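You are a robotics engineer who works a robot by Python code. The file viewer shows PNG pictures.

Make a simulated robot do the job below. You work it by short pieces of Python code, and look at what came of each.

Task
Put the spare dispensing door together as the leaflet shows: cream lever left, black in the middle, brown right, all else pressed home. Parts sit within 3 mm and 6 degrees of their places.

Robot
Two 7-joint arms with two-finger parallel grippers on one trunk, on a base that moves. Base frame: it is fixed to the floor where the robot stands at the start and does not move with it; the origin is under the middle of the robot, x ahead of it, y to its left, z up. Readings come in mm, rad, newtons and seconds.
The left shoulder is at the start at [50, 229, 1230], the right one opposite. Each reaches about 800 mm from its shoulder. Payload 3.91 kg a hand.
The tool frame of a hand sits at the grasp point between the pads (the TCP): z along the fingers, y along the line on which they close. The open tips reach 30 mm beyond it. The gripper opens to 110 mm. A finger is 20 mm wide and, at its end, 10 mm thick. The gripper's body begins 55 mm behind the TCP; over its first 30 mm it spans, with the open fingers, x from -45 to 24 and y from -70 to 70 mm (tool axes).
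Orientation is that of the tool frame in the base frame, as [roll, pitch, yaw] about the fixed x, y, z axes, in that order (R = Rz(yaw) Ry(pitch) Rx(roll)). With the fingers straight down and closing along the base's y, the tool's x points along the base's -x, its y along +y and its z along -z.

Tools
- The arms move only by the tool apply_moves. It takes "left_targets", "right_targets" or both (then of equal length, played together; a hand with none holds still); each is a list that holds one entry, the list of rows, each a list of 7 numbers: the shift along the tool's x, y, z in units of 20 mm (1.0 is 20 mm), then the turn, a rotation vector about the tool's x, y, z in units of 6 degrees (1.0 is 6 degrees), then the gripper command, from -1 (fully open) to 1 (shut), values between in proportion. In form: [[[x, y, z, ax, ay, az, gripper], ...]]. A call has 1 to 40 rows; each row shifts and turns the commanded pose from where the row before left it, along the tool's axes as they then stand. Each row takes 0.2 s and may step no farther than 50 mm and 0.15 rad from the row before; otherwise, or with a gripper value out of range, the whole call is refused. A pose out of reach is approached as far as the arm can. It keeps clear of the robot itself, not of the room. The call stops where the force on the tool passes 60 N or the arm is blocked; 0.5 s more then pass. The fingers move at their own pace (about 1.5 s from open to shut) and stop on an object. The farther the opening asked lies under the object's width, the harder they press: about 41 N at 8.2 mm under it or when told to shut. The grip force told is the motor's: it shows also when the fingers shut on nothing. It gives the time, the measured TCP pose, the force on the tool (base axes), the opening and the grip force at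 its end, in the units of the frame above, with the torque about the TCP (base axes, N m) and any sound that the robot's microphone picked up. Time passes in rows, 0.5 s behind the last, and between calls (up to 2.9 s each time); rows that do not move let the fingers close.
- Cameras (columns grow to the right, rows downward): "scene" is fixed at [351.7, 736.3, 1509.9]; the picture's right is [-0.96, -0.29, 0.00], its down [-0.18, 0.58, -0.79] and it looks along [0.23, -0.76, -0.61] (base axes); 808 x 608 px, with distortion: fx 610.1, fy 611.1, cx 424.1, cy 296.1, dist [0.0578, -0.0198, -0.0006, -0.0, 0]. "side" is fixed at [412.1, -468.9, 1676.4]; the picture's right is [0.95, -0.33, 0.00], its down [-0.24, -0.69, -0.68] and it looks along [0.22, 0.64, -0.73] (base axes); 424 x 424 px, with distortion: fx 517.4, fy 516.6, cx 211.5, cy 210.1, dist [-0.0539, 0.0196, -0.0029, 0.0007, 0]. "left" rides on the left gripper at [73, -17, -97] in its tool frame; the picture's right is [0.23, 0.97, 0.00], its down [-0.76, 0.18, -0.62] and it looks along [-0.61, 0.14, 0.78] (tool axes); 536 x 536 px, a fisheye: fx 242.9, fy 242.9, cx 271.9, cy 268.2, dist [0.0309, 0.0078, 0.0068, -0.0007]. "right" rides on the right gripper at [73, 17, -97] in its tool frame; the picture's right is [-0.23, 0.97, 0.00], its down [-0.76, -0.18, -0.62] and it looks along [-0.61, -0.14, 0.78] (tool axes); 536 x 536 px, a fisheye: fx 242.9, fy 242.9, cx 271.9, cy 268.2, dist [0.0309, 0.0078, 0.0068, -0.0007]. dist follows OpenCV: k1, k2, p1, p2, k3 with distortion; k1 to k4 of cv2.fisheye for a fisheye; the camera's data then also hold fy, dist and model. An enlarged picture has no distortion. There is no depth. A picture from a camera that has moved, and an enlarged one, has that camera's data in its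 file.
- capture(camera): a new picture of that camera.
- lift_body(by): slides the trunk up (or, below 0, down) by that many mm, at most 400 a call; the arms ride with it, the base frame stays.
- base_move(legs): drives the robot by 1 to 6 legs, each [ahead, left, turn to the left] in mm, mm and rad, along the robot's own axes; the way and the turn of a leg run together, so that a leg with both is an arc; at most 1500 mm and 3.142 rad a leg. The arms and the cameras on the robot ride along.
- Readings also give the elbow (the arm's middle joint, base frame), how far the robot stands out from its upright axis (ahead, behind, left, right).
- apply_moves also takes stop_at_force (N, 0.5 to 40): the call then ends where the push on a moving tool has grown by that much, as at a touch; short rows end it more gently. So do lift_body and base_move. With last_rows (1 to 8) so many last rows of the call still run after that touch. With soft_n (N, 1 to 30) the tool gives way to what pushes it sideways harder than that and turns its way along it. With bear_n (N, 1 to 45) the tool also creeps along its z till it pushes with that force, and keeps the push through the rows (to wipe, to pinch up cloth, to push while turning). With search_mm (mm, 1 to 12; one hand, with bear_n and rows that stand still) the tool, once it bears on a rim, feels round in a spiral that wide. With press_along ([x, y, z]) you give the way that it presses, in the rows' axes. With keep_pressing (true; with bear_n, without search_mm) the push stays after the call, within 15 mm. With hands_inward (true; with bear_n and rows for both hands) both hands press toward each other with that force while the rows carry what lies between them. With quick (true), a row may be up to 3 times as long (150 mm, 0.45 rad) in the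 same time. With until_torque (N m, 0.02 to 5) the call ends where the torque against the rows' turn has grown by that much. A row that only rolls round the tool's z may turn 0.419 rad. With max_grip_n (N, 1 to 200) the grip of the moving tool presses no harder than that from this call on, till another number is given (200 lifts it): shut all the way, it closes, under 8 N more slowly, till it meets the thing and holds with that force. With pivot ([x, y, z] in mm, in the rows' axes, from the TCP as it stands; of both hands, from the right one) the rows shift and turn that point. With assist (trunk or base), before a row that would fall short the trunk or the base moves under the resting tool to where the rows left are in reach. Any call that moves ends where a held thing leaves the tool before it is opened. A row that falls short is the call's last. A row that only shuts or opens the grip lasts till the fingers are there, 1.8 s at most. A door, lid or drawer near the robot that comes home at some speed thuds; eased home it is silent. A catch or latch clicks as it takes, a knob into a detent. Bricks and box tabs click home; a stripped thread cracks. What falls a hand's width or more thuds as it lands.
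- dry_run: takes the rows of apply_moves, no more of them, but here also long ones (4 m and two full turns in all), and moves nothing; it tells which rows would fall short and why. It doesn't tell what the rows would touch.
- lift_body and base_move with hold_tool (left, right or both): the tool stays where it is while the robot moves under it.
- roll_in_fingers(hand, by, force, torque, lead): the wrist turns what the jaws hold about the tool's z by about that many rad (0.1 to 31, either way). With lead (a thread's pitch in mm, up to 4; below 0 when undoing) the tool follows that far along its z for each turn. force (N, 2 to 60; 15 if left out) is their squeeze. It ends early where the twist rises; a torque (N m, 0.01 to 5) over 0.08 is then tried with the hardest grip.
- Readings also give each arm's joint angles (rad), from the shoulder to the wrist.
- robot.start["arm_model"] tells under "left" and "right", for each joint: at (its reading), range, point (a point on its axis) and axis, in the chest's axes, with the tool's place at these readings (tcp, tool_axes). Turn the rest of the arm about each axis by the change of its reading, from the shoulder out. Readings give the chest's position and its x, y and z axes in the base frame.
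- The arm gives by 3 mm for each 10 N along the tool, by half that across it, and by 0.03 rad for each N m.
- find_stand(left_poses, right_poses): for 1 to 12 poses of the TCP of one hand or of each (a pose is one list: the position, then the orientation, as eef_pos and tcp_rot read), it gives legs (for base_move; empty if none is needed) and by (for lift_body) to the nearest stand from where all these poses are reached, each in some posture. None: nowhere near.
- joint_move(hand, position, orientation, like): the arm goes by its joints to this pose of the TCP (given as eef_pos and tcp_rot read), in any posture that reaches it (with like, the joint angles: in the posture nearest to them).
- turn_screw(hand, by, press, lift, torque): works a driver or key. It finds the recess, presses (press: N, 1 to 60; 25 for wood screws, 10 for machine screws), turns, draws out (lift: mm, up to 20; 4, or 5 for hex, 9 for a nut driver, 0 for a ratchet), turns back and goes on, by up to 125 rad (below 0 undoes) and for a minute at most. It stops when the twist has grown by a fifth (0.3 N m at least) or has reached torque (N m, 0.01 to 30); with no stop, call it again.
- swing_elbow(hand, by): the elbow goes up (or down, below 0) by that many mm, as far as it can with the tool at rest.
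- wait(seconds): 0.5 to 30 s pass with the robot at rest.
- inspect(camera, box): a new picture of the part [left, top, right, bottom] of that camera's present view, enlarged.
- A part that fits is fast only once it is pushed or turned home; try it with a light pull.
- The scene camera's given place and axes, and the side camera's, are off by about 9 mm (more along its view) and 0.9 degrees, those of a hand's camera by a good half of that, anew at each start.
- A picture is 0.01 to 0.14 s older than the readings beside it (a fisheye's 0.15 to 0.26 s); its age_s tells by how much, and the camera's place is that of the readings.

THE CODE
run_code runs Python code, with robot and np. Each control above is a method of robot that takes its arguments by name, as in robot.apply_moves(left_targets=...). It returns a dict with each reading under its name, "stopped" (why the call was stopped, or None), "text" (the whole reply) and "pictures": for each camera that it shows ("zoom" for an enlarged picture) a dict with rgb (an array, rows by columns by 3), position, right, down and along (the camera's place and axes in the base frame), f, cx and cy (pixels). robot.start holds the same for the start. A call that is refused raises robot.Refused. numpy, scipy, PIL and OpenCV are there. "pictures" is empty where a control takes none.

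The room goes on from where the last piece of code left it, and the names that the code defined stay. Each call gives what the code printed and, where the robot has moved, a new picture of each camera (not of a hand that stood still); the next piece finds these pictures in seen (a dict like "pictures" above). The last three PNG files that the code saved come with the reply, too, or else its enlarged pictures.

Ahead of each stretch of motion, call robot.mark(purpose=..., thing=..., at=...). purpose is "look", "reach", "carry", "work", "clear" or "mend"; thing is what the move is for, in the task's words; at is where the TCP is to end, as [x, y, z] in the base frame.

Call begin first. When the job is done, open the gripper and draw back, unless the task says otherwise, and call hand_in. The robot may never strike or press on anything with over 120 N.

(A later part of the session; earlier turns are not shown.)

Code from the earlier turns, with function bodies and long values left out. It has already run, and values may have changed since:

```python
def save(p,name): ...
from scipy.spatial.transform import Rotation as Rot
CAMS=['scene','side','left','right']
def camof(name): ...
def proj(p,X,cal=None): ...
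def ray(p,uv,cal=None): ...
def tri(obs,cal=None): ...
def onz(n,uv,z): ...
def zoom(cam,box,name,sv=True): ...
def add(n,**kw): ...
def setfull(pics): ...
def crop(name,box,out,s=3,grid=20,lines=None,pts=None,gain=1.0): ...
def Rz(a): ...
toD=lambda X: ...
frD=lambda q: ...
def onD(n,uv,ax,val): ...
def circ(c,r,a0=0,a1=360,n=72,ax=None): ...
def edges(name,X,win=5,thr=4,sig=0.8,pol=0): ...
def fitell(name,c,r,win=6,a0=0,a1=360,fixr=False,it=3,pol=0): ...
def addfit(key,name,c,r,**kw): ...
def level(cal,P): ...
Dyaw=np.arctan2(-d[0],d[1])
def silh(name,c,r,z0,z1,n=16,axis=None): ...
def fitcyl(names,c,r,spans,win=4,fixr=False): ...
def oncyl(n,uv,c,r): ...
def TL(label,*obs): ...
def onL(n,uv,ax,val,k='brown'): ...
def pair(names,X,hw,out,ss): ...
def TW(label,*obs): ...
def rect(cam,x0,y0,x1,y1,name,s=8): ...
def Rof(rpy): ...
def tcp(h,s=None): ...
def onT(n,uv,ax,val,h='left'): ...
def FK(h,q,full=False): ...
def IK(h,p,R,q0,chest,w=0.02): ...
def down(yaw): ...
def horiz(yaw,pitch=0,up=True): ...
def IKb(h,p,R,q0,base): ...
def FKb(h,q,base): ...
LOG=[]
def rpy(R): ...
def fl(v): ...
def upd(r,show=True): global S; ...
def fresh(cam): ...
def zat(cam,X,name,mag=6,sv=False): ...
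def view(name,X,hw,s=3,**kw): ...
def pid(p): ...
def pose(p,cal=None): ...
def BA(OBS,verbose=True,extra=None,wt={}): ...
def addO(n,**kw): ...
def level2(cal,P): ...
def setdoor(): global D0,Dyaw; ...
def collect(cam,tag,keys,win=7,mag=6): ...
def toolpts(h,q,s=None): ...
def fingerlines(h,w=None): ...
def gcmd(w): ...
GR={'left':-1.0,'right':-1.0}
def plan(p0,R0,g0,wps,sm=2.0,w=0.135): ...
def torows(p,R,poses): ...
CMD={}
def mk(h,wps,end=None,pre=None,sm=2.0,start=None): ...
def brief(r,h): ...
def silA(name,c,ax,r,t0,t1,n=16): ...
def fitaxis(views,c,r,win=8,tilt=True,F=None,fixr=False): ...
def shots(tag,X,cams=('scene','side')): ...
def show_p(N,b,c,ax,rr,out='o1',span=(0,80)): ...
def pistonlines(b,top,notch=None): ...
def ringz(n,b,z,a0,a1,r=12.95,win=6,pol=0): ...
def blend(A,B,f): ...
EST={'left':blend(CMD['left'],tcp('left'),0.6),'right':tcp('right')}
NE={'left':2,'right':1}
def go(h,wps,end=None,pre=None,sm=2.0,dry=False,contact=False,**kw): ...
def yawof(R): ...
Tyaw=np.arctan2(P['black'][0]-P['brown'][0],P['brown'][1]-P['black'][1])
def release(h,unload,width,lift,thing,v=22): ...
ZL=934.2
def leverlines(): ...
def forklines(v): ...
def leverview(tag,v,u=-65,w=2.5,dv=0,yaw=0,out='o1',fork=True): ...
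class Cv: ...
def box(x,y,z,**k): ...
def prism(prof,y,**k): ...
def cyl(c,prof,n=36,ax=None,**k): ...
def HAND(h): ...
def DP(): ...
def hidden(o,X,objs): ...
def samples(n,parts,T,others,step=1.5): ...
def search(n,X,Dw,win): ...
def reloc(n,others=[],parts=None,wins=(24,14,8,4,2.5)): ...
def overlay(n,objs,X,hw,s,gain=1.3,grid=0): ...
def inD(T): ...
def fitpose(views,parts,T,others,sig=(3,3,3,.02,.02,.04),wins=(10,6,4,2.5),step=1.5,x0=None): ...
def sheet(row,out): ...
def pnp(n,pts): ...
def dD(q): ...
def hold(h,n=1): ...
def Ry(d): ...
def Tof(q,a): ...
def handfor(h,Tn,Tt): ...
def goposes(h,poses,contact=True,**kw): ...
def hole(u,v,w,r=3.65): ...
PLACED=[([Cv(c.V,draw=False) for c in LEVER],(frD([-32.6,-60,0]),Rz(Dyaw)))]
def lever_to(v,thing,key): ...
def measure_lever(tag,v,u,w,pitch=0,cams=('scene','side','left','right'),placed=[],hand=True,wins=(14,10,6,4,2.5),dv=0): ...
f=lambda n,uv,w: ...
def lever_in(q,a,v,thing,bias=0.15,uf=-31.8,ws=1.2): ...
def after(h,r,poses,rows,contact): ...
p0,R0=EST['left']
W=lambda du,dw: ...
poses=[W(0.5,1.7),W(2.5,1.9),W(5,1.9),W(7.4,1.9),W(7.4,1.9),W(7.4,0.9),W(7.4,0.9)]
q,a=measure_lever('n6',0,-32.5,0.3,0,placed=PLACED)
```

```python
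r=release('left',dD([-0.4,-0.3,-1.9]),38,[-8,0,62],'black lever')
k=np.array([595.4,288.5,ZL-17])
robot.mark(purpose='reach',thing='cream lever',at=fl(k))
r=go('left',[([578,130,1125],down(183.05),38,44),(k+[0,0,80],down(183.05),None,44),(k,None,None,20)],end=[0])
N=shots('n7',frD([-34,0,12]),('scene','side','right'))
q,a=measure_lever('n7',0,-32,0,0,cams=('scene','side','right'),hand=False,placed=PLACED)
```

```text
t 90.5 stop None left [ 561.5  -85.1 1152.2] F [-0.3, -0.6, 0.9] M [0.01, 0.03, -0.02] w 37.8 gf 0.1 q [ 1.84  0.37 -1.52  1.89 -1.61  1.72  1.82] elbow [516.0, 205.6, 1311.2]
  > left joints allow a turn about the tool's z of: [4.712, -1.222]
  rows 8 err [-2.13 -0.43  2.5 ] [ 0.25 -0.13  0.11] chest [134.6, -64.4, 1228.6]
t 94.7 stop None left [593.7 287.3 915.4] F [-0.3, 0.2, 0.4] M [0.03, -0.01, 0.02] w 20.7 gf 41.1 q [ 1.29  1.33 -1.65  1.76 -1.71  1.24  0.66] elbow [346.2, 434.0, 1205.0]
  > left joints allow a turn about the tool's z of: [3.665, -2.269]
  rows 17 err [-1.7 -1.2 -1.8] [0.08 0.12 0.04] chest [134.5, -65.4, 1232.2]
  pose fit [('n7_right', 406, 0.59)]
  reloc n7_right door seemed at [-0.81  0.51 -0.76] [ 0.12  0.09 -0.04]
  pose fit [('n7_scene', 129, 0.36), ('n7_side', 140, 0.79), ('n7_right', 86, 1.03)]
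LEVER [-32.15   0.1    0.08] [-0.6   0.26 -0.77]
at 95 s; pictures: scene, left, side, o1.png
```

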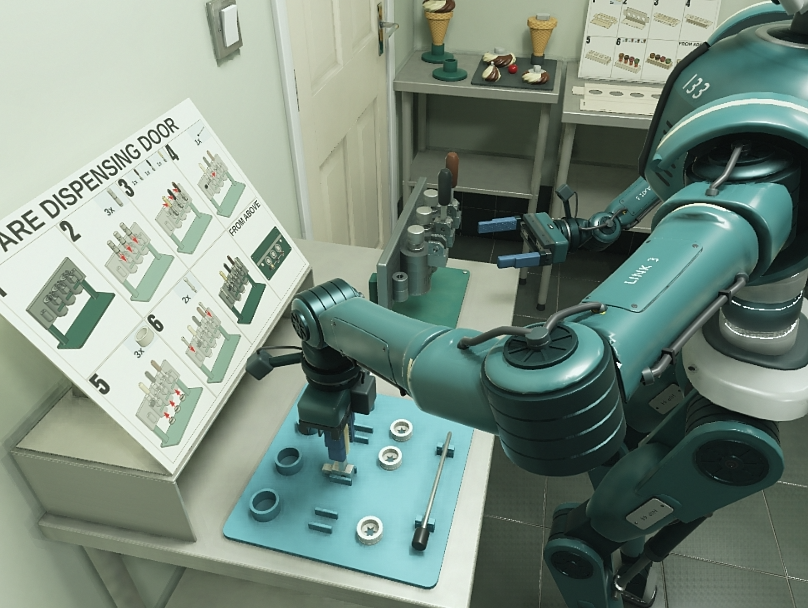

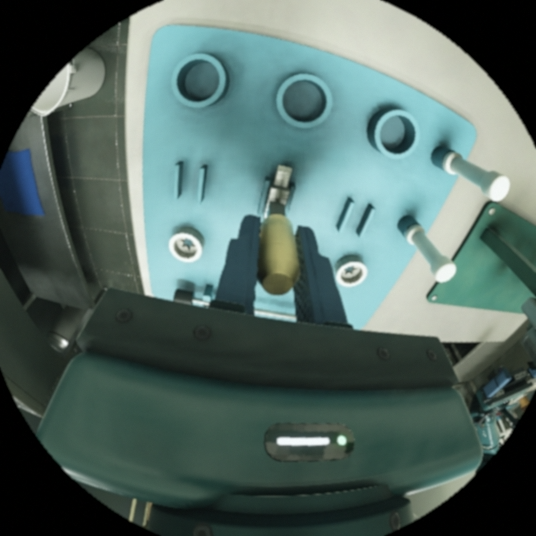

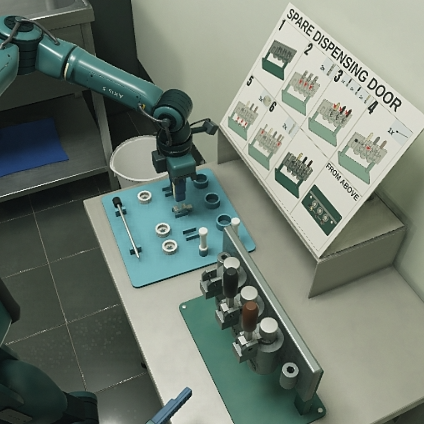

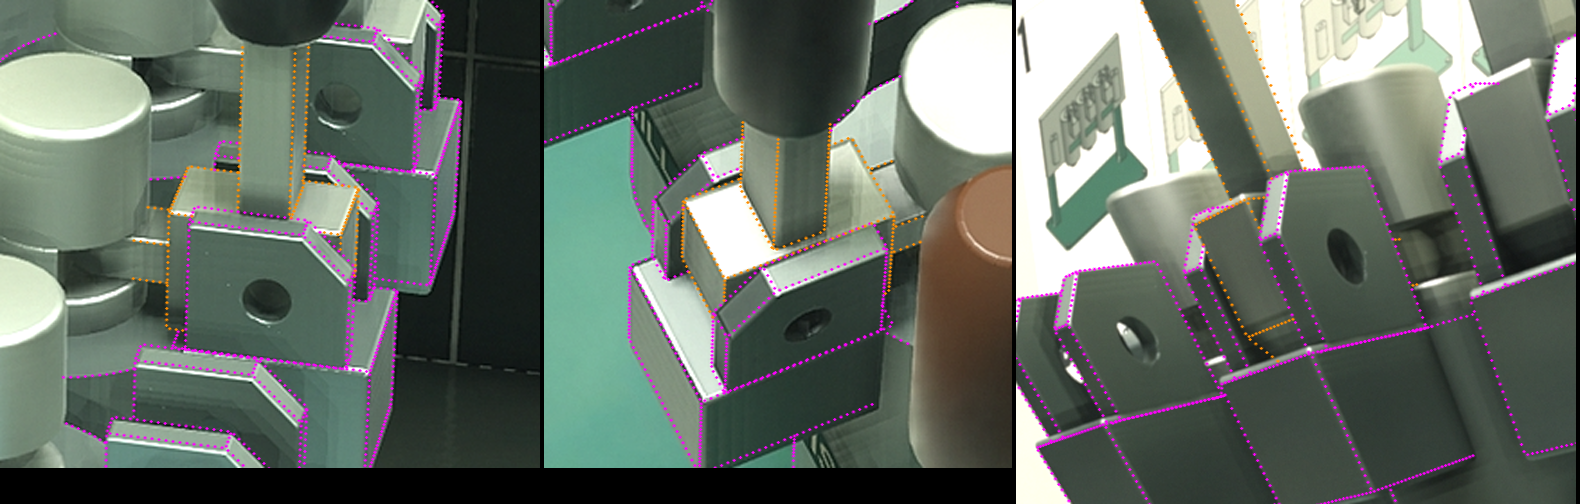

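```python
PLACED.append((PLACED[0][0],(frD([-32.1,0,0]),Rz(Dyaw))))
lever_to(60,'cream lever','cream')
N=shots('u1',frD([-50,60,12]),('scene','side','left','right'))
q,a=measure_lever('u1',60,-66,2,0,placed=PLACED)
sheet([crop('u1_left',[130,0,460,440],None,s=2.4,gain=1.3,grid=20)],'o2')
```

```text
H 88.39999999999975 ox 0.5538637326821764
t 98.8 stop None left [ 530.4  -26.2 1091.5] F [-0.2, 0.5, -1.2] M [-0.01, -0.01, -0.03] w 20.7 gf 40.7 q [ 1.62  0.6  -1.47  2.   -1.49  1.67  1.64] elbow [504.8, 268.7, 1251.6]
  > left joints allow a turn about the tool's z of: [4.538, -1.396]
  rows 20 err [0.44 1.48 1.01] [-0.02 -0.12 -0.02] chest [134.8, -65.0, 1235.2]
  pose fit [('u1_left', 163, 0.89)]
  reloc u1_left door seemed at [ 1.85  1.68 -1.29] [-0.12 -0.14  0.02]
  pose fit [('u1_right', 258, 0.69)]
  reloc u1_right door seemed at [-1.27  0.13 -0.73] [0.06 0.16 0.14]
  pose fit [('u1_scene', 116, 0.44), ('u1_side', 167, 0.8), ('u1_left', 189, 0.88), ('u1_right', 191, 0.89)]
LEVER [-64.63   0.05   2.95] [-0.06 -0.37 -0.06]
at 99 s; pictures: scene, left, side, o1.png, o2.png
```

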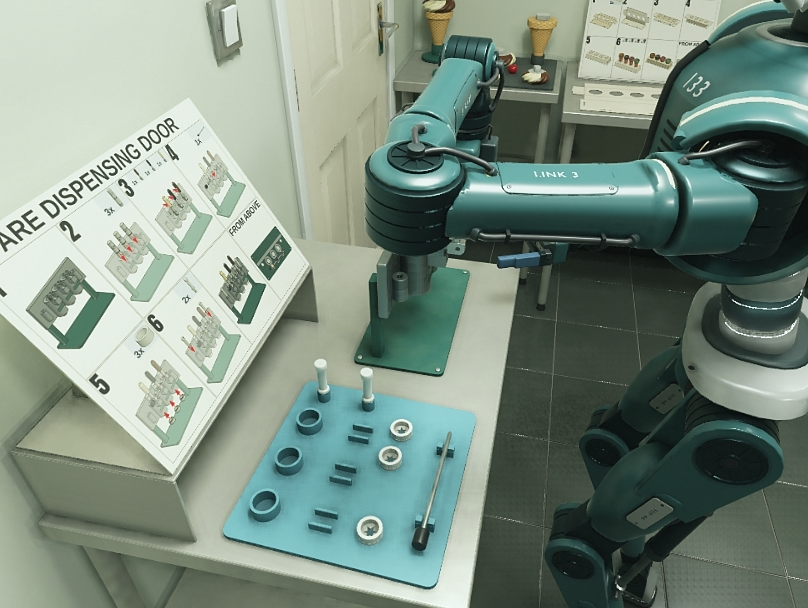

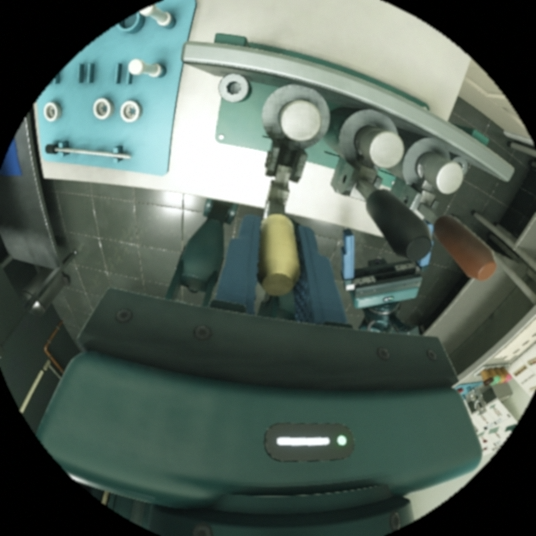

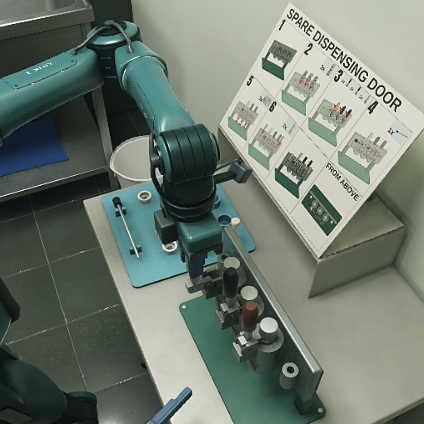

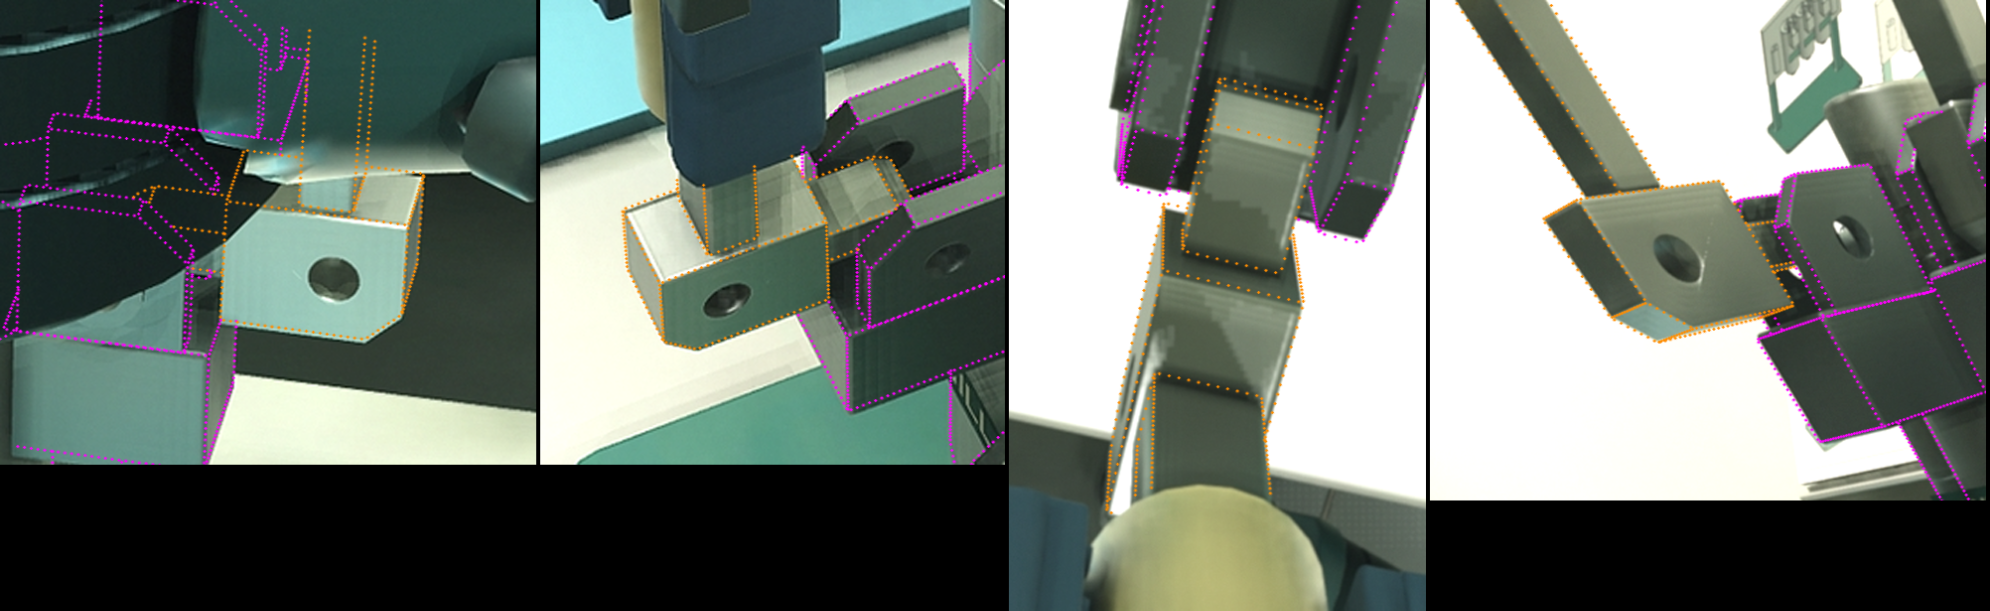

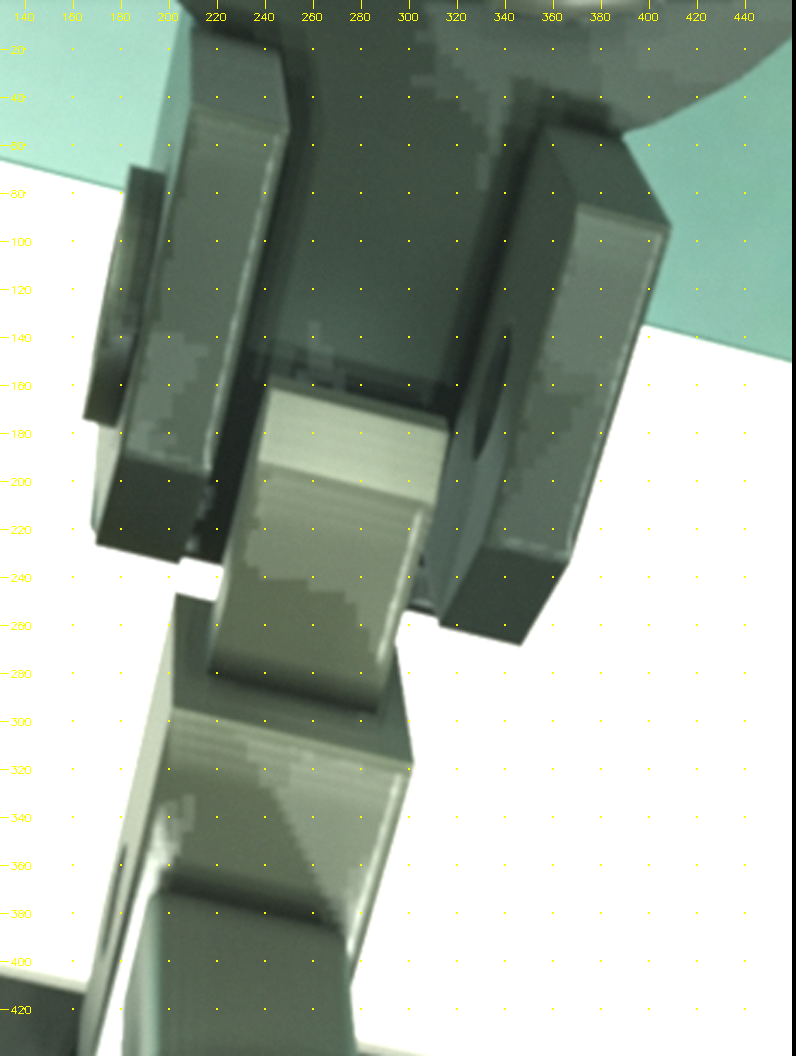

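```python
f=lambda n,uv,w:onD(n,uv,2,w)[1]
e=[f('u1_left',(204.5,234),15),f('u1_left',(312.5,260),15),f('u1_left',(217,196),22),f('u1_left',(333,225),22)]; bd=[f('u1_left',(201.5,294),22.9),f('u1_left',(302,317),22.9)]
print(np.array(e),np.array(bd),np.mean(bd)-np.mean(e))
q[1]=60+0.5*((q[1]-60)+np.mean(bd)-np.mean(e))
r=lever_in(q,a,60,'cream lever',bias=0.2,uf=-32,ws=1.7)
N=shots('u2',frD([-34,60,12]),('scene','side','left','right'))
u_now=q[0]+(tcp('left')[0]-np.array(LOG[-2]['left_eef_pos']))@dD([1,0,0]); print(u_now)
q,a=measure_lever('u2',60,u_now,0.5,0,placed=PLACED,cams=('side','left','right'))
```

```text
[67.87 52.66 67.84 52.36] [67.02 53.14] -0.09814357633438675
dv 0.22802945544258532
t 101.6 stop None left [ 562.1  -24.5 1089.5] F [-0.1, 0.3, 0.9] M [0.02, -0.02, -0.01] w 20.7 gf 40.8 q [ 1.61  0.59 -1.48  1.89 -1.51  1.67  1.54] elbow [506.6, 271.6, 1247.5]
  > left joints allow a turn about the tool's z of: [4.538, -1.396]
  rows 13 err [-0.44 -0.35  1.5 ] [-0.02 -0.09 -0.01] chest [134.7, -65.1, 1235.3]
-32.9019997779546
  pose fit [('u2_left', 180, 0.65)]
  reloc u2_left door seemed at [2.19 1.65 2.37] [-0.08  0.14  0.13]
  pose fit [('u2_right', 315, 0.57)]
  reloc u2_right door seemed at [-0.63  0.84 -0.7 ] [0.11 0.1  0.16]
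  pose fit [('u2_side', 112, 0.72), ('u2_left', 111, 0.69), ('u2_right', 99, 0.99)]
LEVER [-32.52  -0.14   1.35] [-0.09 -0.3   0.1 ]
at 102 s; pictures: scene, left, side, o1.png
```

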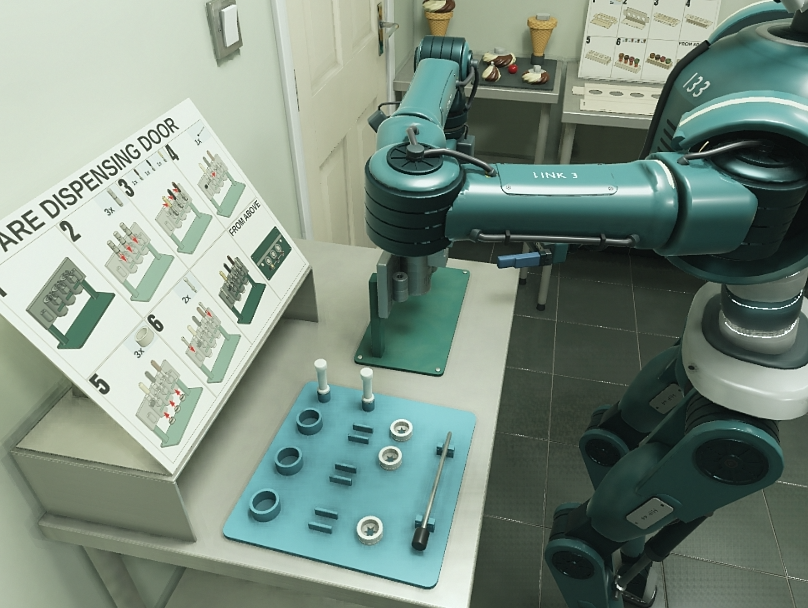

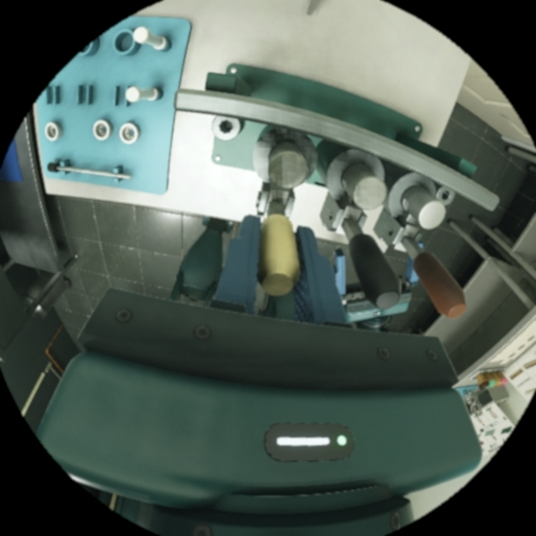

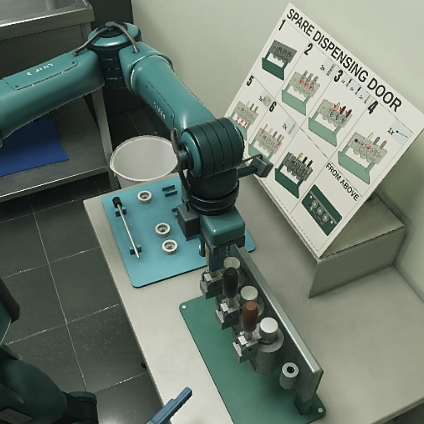

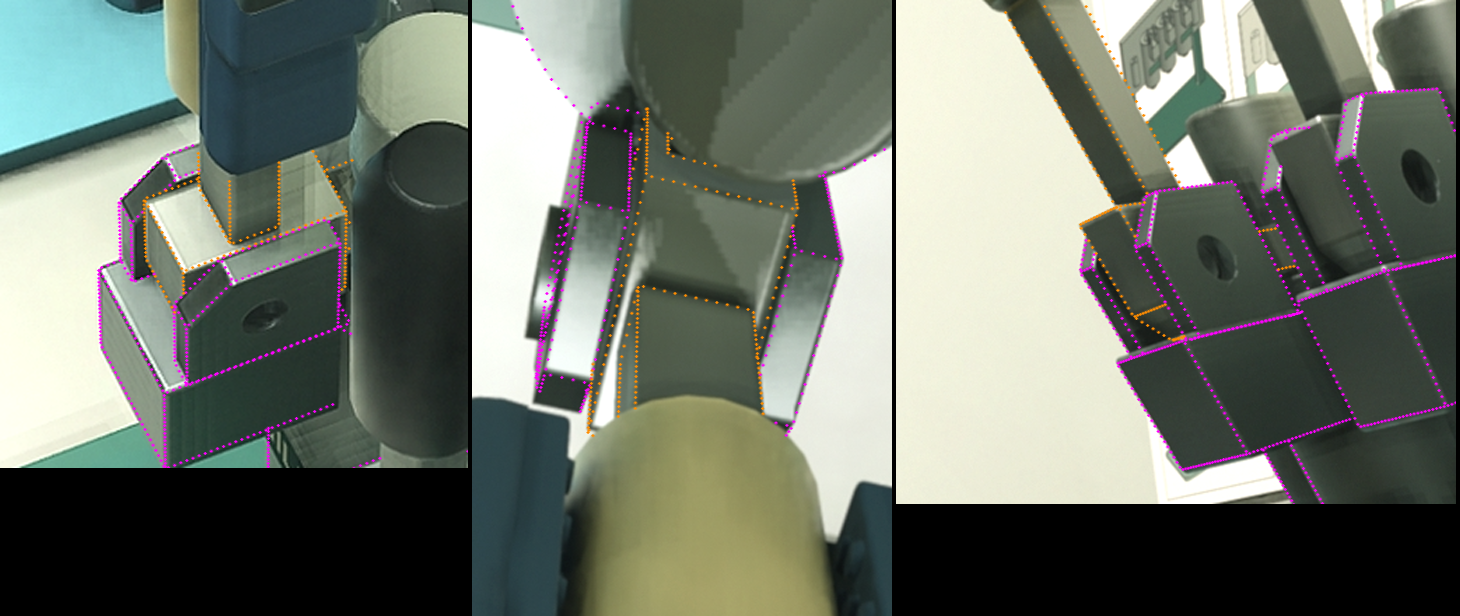

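```python
tip=TW('tip',('R2',(507,217)),('R4',(208,233)),('R6',(186,284))); kn=TW('knob face',('R3',(269,238.5)),('R5',(162.5,221))); ke=TW('knob end',('R1',(477,396)),('R3',(321,246)))
r=release('left',dD([0.3,0,-0.4]),36,[0,0,58],'cream lever')
def Rx(d): return Rot.from_euler('x',np.radians(d)).as_matrix()
Rrod=Rz(Tyaw)@Rx(-35)@down(90)
kc=np.array([*((kn+ke)/2)[:2],(kn[2]+tip[2])/2]); g=kc+Rz(Tyaw)@[0,4,0]; t=g-21*Rrod[:,2]; print(kc,t)
wps=[([535,110,1125],Rz(Tyaw)@Rx(-10)@down(150),34,44),(t-55*Rrod[:,2],Rrod,None,44),(t-22*Rrod[:,2],None,None,20)]
go('left',wps,dry=True)
robot.mark(purpose='reach',thing='rod',at=fl(t))
r=go('left',wps,end=[34,34])
N=shots('w1',kc+[0,0,8],('scene','side','left'))
KN=lambda c,R:[c+R@[0,y,0]+circ([0,0,0],9,ax=R@np.array([[1,0,0],[0,0,-1],[0,1,0.]])) for y in(-9.8,9.8)]
sheet([view(n,kc+[0,5,10],hw,s=s,lines=fingerlines('left')+KN(kc,Rz(Tyaw)),gain=1.3) for n,hw,s in zip(N,[(200,180),(120,120),(260,260)],[1.6,2.4,1.1])],'o1')
```

```text
tip [477.6  184.05 843.67] [[0.6, -0.6], [0.6, 0.0], [0.4, 0.2]]
knob face [469.34 341.94 844.26] [[-0.1, -0.2], [0.2, -0.2]]
knob end [467.73 361.46 845.3 ] [[0.8, 0.8], [-0.3, 0.5]]
t 103.9 stop None left [ 562.7  -24.9 1146.2] F [0.5, 0.1, -1.2] M [-0.02, -0.02, 0.0] w 35.8 gf 0.0 q [ 1.7   0.58 -1.41  1.85 -1.4   1.77  1.53] elbow [505.2, 266.9, 1276.1]
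  > left joints allow a turn about the tool's z of: [4.538, -1.396]
  rows 8 err [-0.14 -0.78  0.6 ] [-0.02 -0.09 -0.01] chest [134.7, -65.1, 1235.2]
[468.53 351.7  843.97] [467.68 367.72 861.17]
17 rows; every row is in reach
t 107.8 stop None left [467.  380.9 878.6] F [0.3, -0.1, 0.5] M [0.0, -0.01, -0.02] w 34.1 gf 0.0 q [ 1.22  1.72 -1.96  1.57 -0.74  0.98 -2.03] elbow [235.2, 461.8, 1234.4]
  > left joints allow a turn about the tool's z of: [1.047, -5.061]
  rows 19 err [-0.01  0.58 -0.59] [-0.06 -0.08 -0.03] chest [134.3, -65.3, 1231.8]
at 108 s; pictures: scene, left, side, o1.png
```

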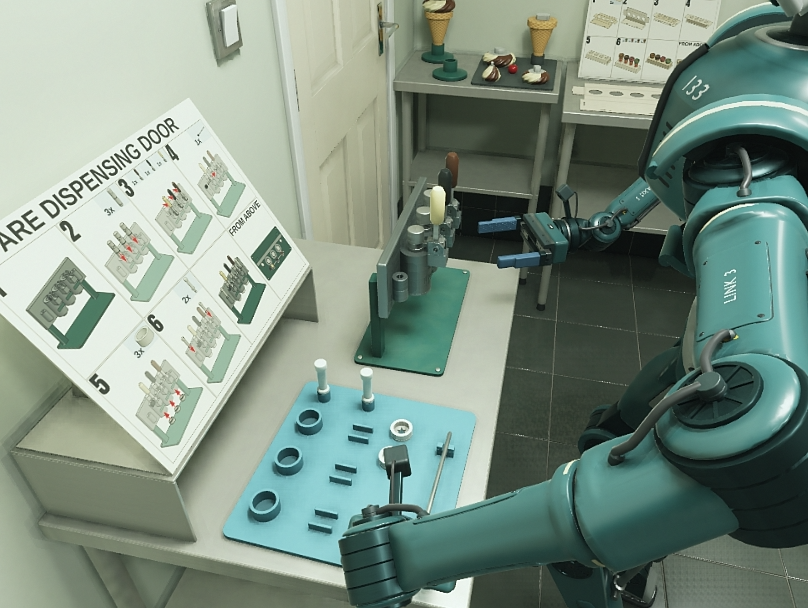

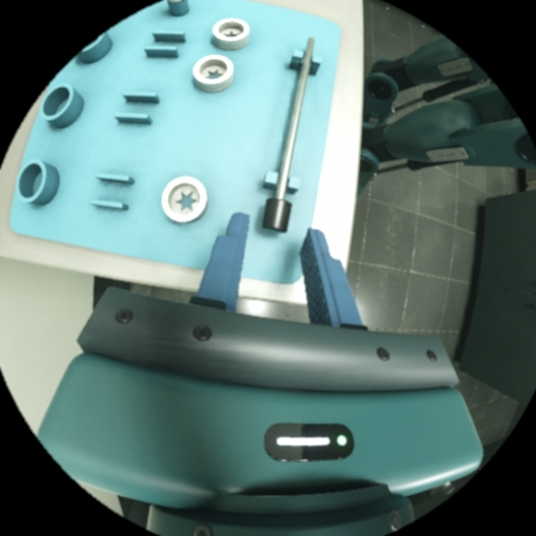

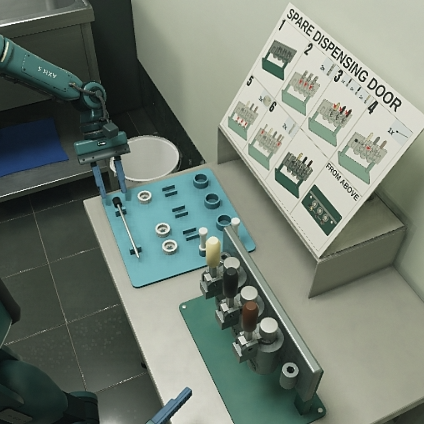

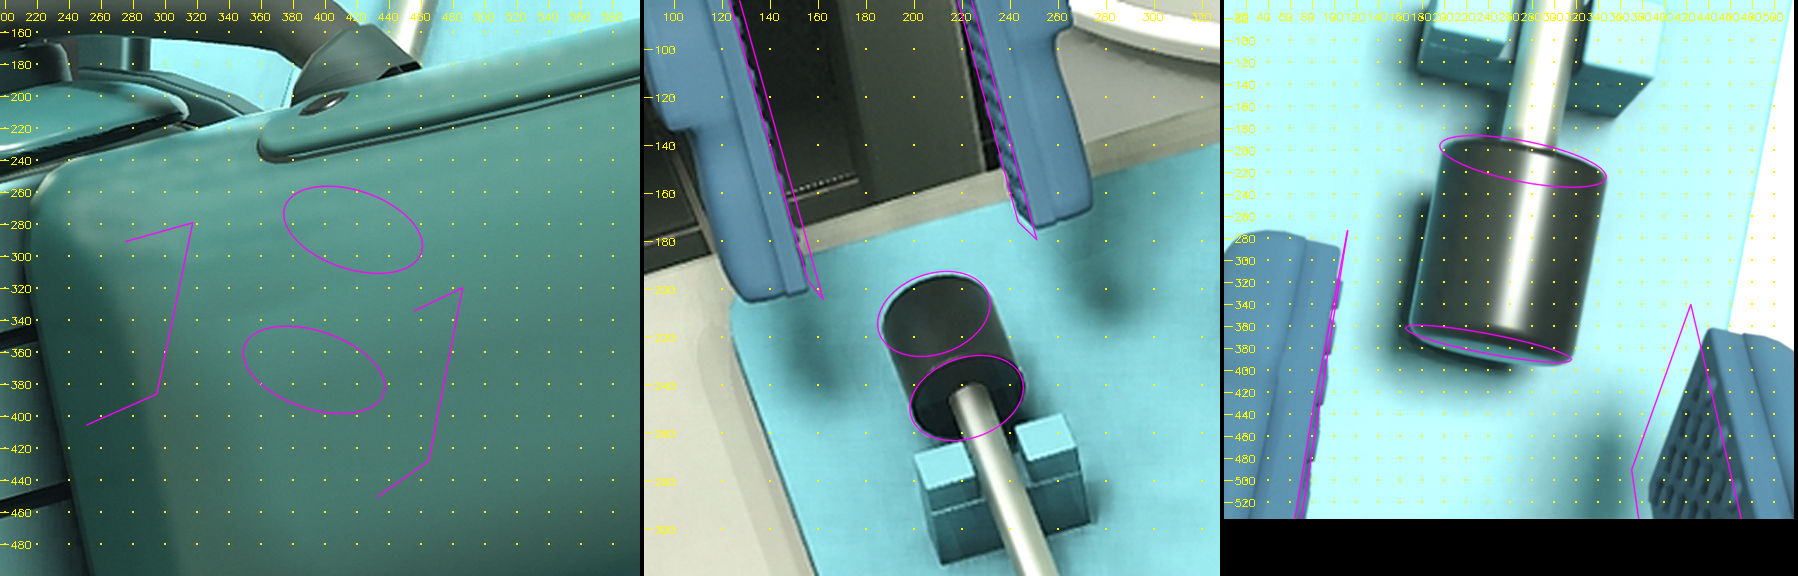

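```python
N=shots('u3',frD([-34,60,12]),('scene','side','right'))
q,a=measure_lever('u3',60,-32,0,0,cams=('scene','side','right'),hand=False,placed=PLACED)
sheet([view('u3_scene',frD([-34,74,10]),(45,40),s=8,gain=1.6,grid=10,lines=[hole(-34,74.2,10.1),hole(-34,74.2,10.1,6.3)])],'o2')
PLACED.append((PLACED[0][0],(frD([-32.1,60,0]),Rz(Dyaw))))
r=go('left',[(t,None,None,10)],end=[0],sm=1.5)
```

```text
pose fit [('u3_right', 311, 0.55)]
  reloc u3_right door seemed at [-0.5   0.99 -0.67] [0.11 0.07 0.16]
  pose fit [('u3_scene', 134, 0.39), ('u3_side', 124, 0.44), ('u3_right', 96, 1.09)]
LEVER [-32.44  -0.19   0.18] [-0.6   0.35 -0.22]
t 109.6 stop None left [467.6 368.3 861.8] F [0.6, 0.0, -0.1] M [0.01, 0.0, 0.01] w 16.1 gf 41.2 q [ 1.2   1.67 -1.99  1.58 -0.71  0.91 -2.05] elbow [249.1, 464.4, 1226.6]
  > left joints allow a turn about the tool's z of: [0.873, -5.061]
  rows 5 err [-0.08  0.58  0.63] [-0.05 -0.06 -0.14] chest [134.3, -65.4, 1231.8]
at 110 s; pictures: scene, left, side, o1.png, o2.png
```

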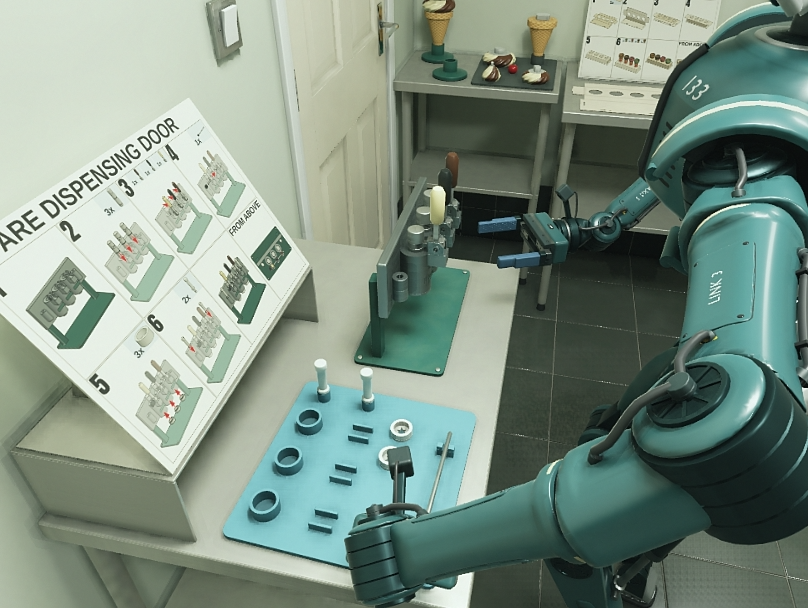

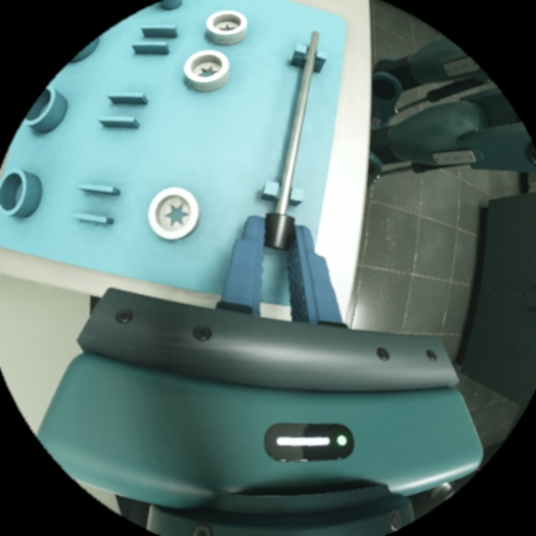

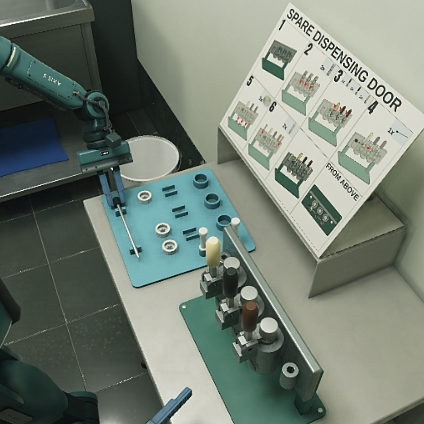

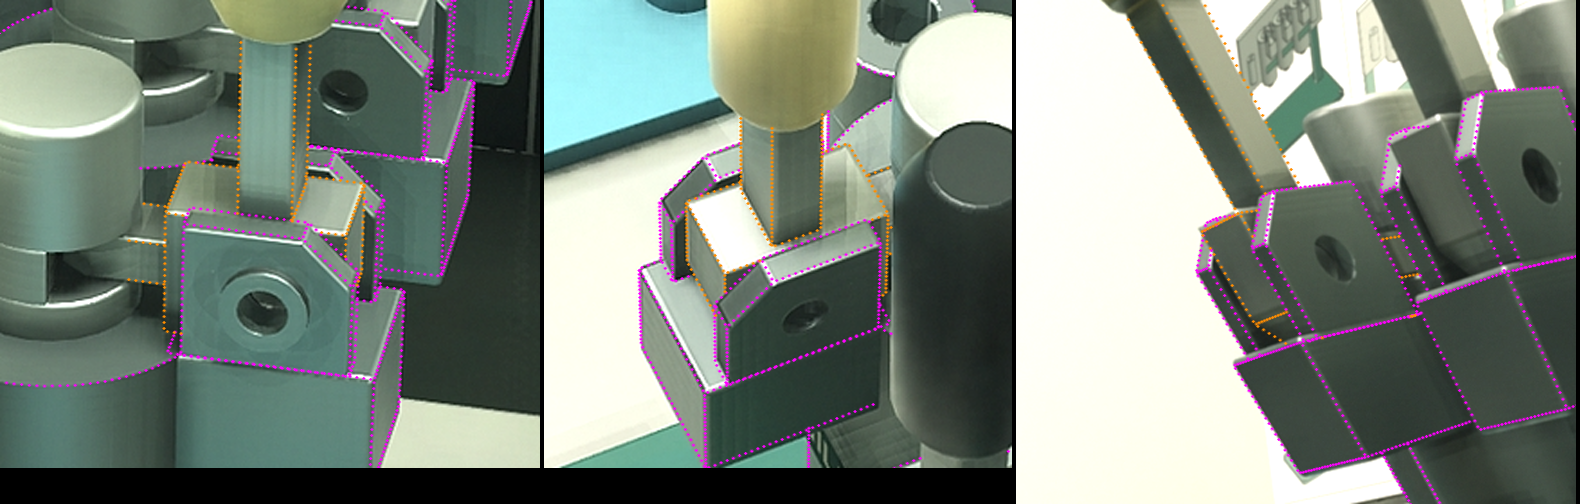

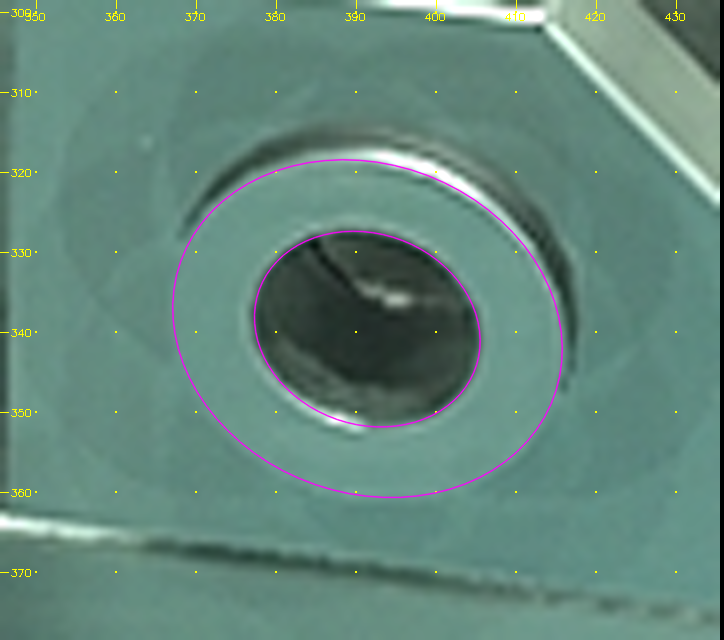

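```python
Trod=(np.array([477.6,184.05,843.9]),Rz(Tyaw)); p0,R0=EST['left']
Wr=lambda u,v,w:handfor('left',Trod,(frD([u,v,w]),Rz(Dyaw)))
robot.mark(purpose='carry',thing='rod',at=fl(Wr(-34,-82.8,10.1)[0]))
wps=[(p0+[0,0,22],None,None,14),Wr(-45,125,8)+(None,36),Wr(-34,100,10.1)+(None,16),Wr(-34,82.5,10.1)+(None,8)]
rows,_=mk('left',wps+[Wr(-34,-83,10.1)+(None,30)],start=EST['left']); print(robot.dry_run(left_targets=[rows])['text'])
r=go('left',wps,end=[0,0])
for c in CAMS: zat(c,frD([-34,88,10]),'x1_'+c)
zat('side',frD([-34,190,10]),'x1b_side'); zat('left',frD([-34,190,10]),'x1b_left',mag=4); zat('scene',frD([-34,190,10]),'x1b_scene')
def rodlines(n,c,ax,t0=5,t1=157): return silA(n,c,ax,3,t0,t1)
c0=frD([-34,82.5,10.1]); ax0=dD([0,1,0])
sheet([view('x1_'+c,frD([-34,85,10]),hw,s=s,lines=rodlines('x1_'+c,c0,ax0)+[hole(-34,74.2,10.1)],gain=1.3) for c,hw,s in zip(CAMS,[(100,100),(100,100),(150,150),(150,150)],[2.4,2.4,1.6,1.6])],'o1')
```

```text
every row is in reach
t 112.9 stop None left [ 543.3  181.9 1026.7] F [0.6, 1.0, 0.3] M [0.02, -0.01, 0.01] w 16.1 gf 41.4 q [ 1.35  1.56 -1.52  2.06 -1.13  1.04 -1.  ] elbow [286.9, 457.8, 1224.0]
  > left joints allow a turn about the tool's z of: [1.92, -4.014]
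  rows 16 err [-0.35  0.91 -1.12] [-0.34  0.12  0.17] chest [134.1, -64.7, 1230.0]
at 113 s; pictures: scene, left, side, o1.png
```

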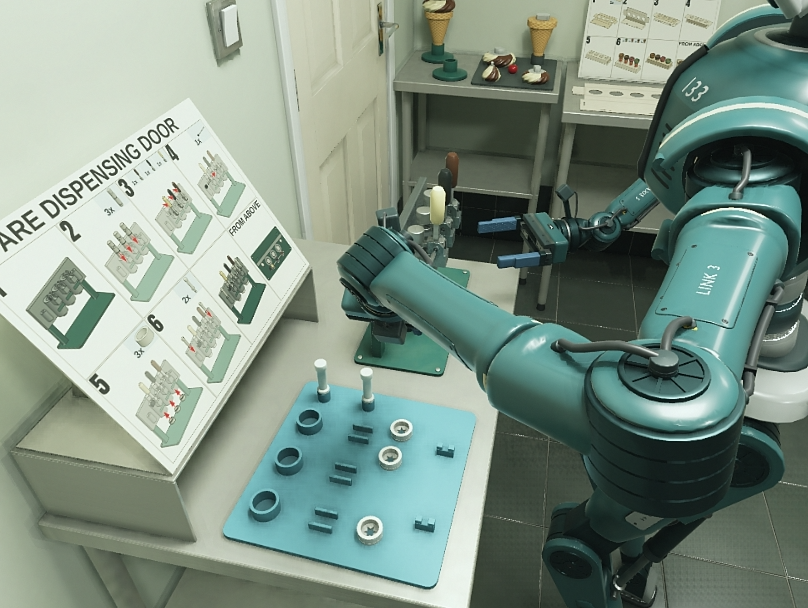

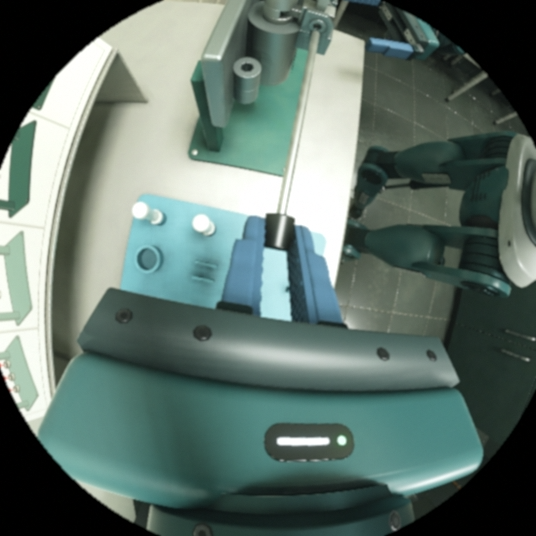

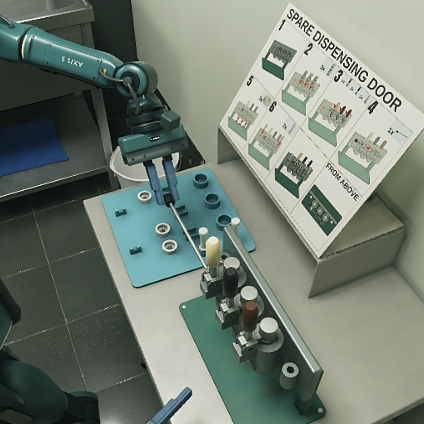

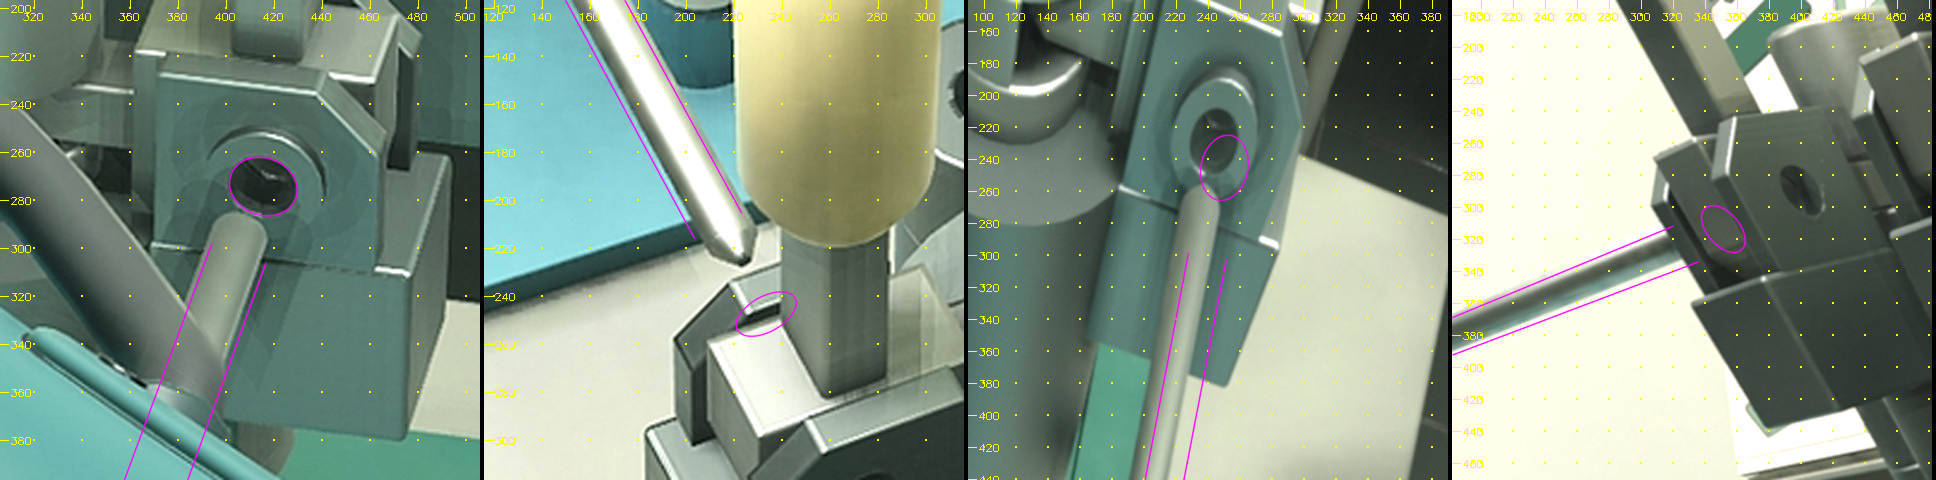

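```python
PL=PLACED
reloc('x1_right',PL); zat('right',frD([-34,170,10]),'x1b_right'); reloc('x1_left',PL)
F=Rz(Dyaw)@np.array([[1,0,0],[0,0,1],[0,1,0.]])   # columns: u, w, v
c,ax,rr=fitaxis([('x1_scene',[(3,22)]),('x1_side',[(6,70)]),('x1b_side',[(70,150)]),('x1_right',[(10,80)]),('x1b_right',[(60,150)])],c0,3.0,win=5,F=F)
print(toD(c),ax@Rz(Dyaw),toD(c+157*ax))
sheet([view(n,X,hw,s=s,lines=silA(n,c,ax,3,5,157),gain=1.2) for n,X,hw,s in [('x1_left',frD([-34,100,10]),(130,200),1.5),('x1b_side',frD([-34,190,10]),(150,200),1.5),('x1b_right',frD([-34,170,10]),(260,150),1.5),('x1_scene',frD([-34,90,10]),(70,100),3)]],'o1')
```

```text
pose fit [('x1_right', 283, 0.54)]
  reloc x1_right door seemed at [ 0.11  1.59 -0.74] [0.15 0.17 0.2 ]
  pose fit [('x1_left', 304, 0.77)]
  reloc x1_left door seemed at [ 2.85 -0.38  2.28] [-0.43 -0.14 -0.01]
  fit [0.31 1.23] lean deg [-0.04 -0.37] r 2.97 [('scene', 0, 14, -0.2), ('scene', 1, 16, -0.1), ('_side', 0, 15, 0.2), ('_side', 1, 15, 0.1), ('_side', 0, 16, 0.0), ('_side', 1, 15, -0.1), ('right', 0, 10, -0.2), ('right', 1, 16, 0.1), ('right', 0, 15, 0.0), ('right', 1, 16, 0.1)]
[-33.69  82.5   11.33] [-0.    1.   -0.01] [-33.79 239.5   10.32]
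at 113 s; pictures: o1.png
```

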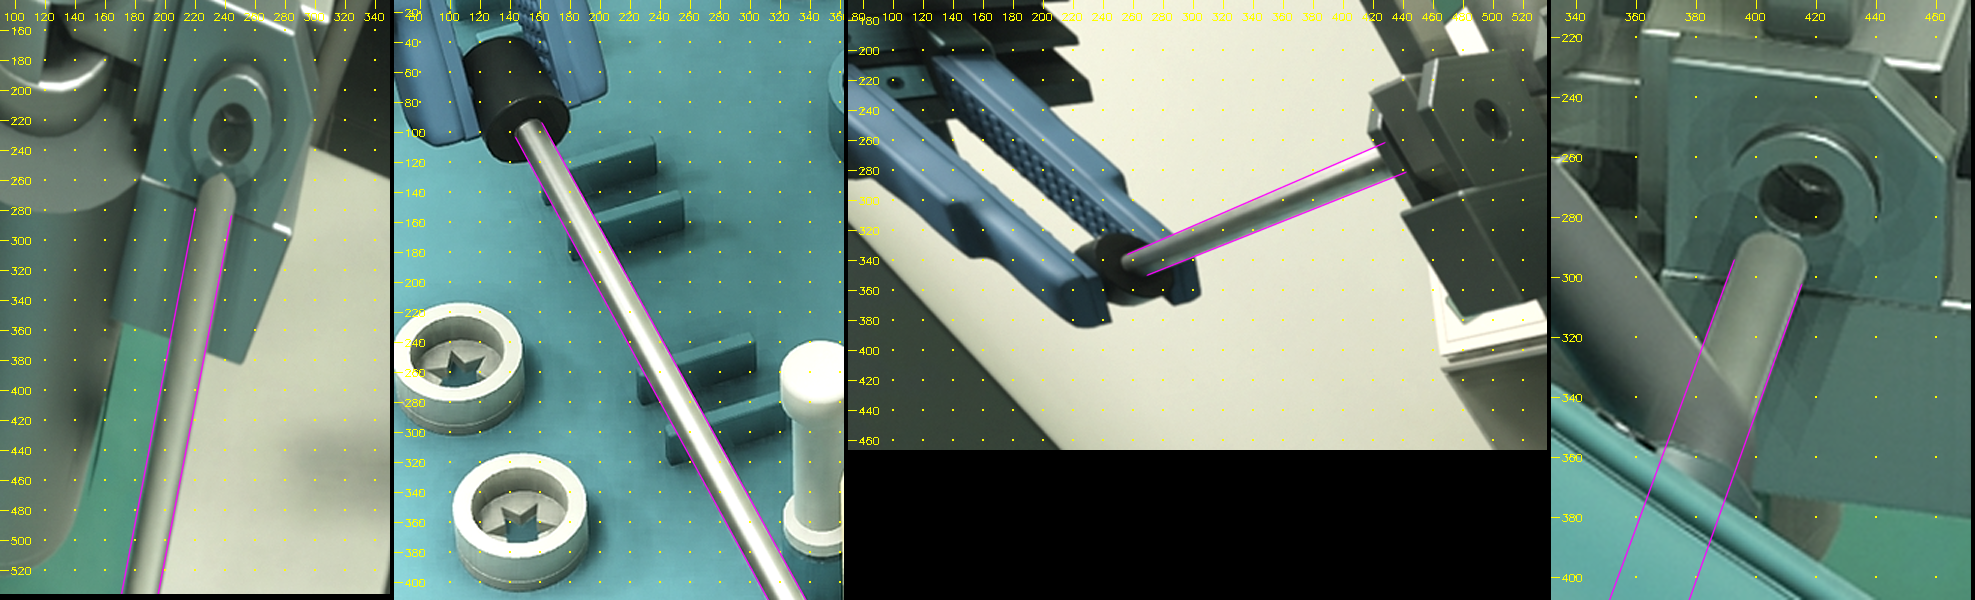

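```python
p0,R0=EST['left']; W=lambda dv,dw:(p0+dD([-0.3,dv,dw]),None,None)
robot.mark(purpose='work',thing='rod',at=fl(W(-164,0)[0]))
r=go('left',[W(-3,-0.6)+(3,),W(-14,-0.6)+(3.5,),W(-100,-0.2)+(5,),W(-166,0)+(5,)],sm=1,stop_at_force=10,contact=True)
print(toD(tcp('left')[0])-toD(p0))
for c in CAMS: zat(c,frD([-34,70,10]),'x2_'+c)
sheet([view('x2_'+c,frD([-34,70,10]),hw,s=s,gain=1.3) for c,hw,s in zip(CAMS,[(150,150),(150,150),(200,200),(200,200)],[1.6,1.6,1.2,1.2])],'o1')
```

```text
t 117.8 stop stopped in row 22 (left hand): the force on the tool changed by as much as was asked; the commanded pose now lies on the row's line, as far along as the tool got left [ 552.9   92.7 1027. ] F [0.8, -4.6, -0.7] M [0.01, -0.03, 0.04] w 16.1 gf 41.3 q [ 1.4   1.33 -1.57  2.13 -1.32  0.94 -0.67] elbow [353.3, 432.5, 1218.4]
  > left joints allow a turn about the tool's z of: [2.269, -3.665]
  > stopped in row 22 (left hand): the force on the tool changed by as much as was asked; the commanded pose now lies on the row's line, as far along as the tool got
  rows 36 err [-5.3  76.84 -0.54] [-0.25  0.05  0.1 ] chest [135.5, -66.0, 1235.1]
[  1.34 -89.    -0.54]
at 118 s; pictures: scene, right, left, side, o1.png
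```

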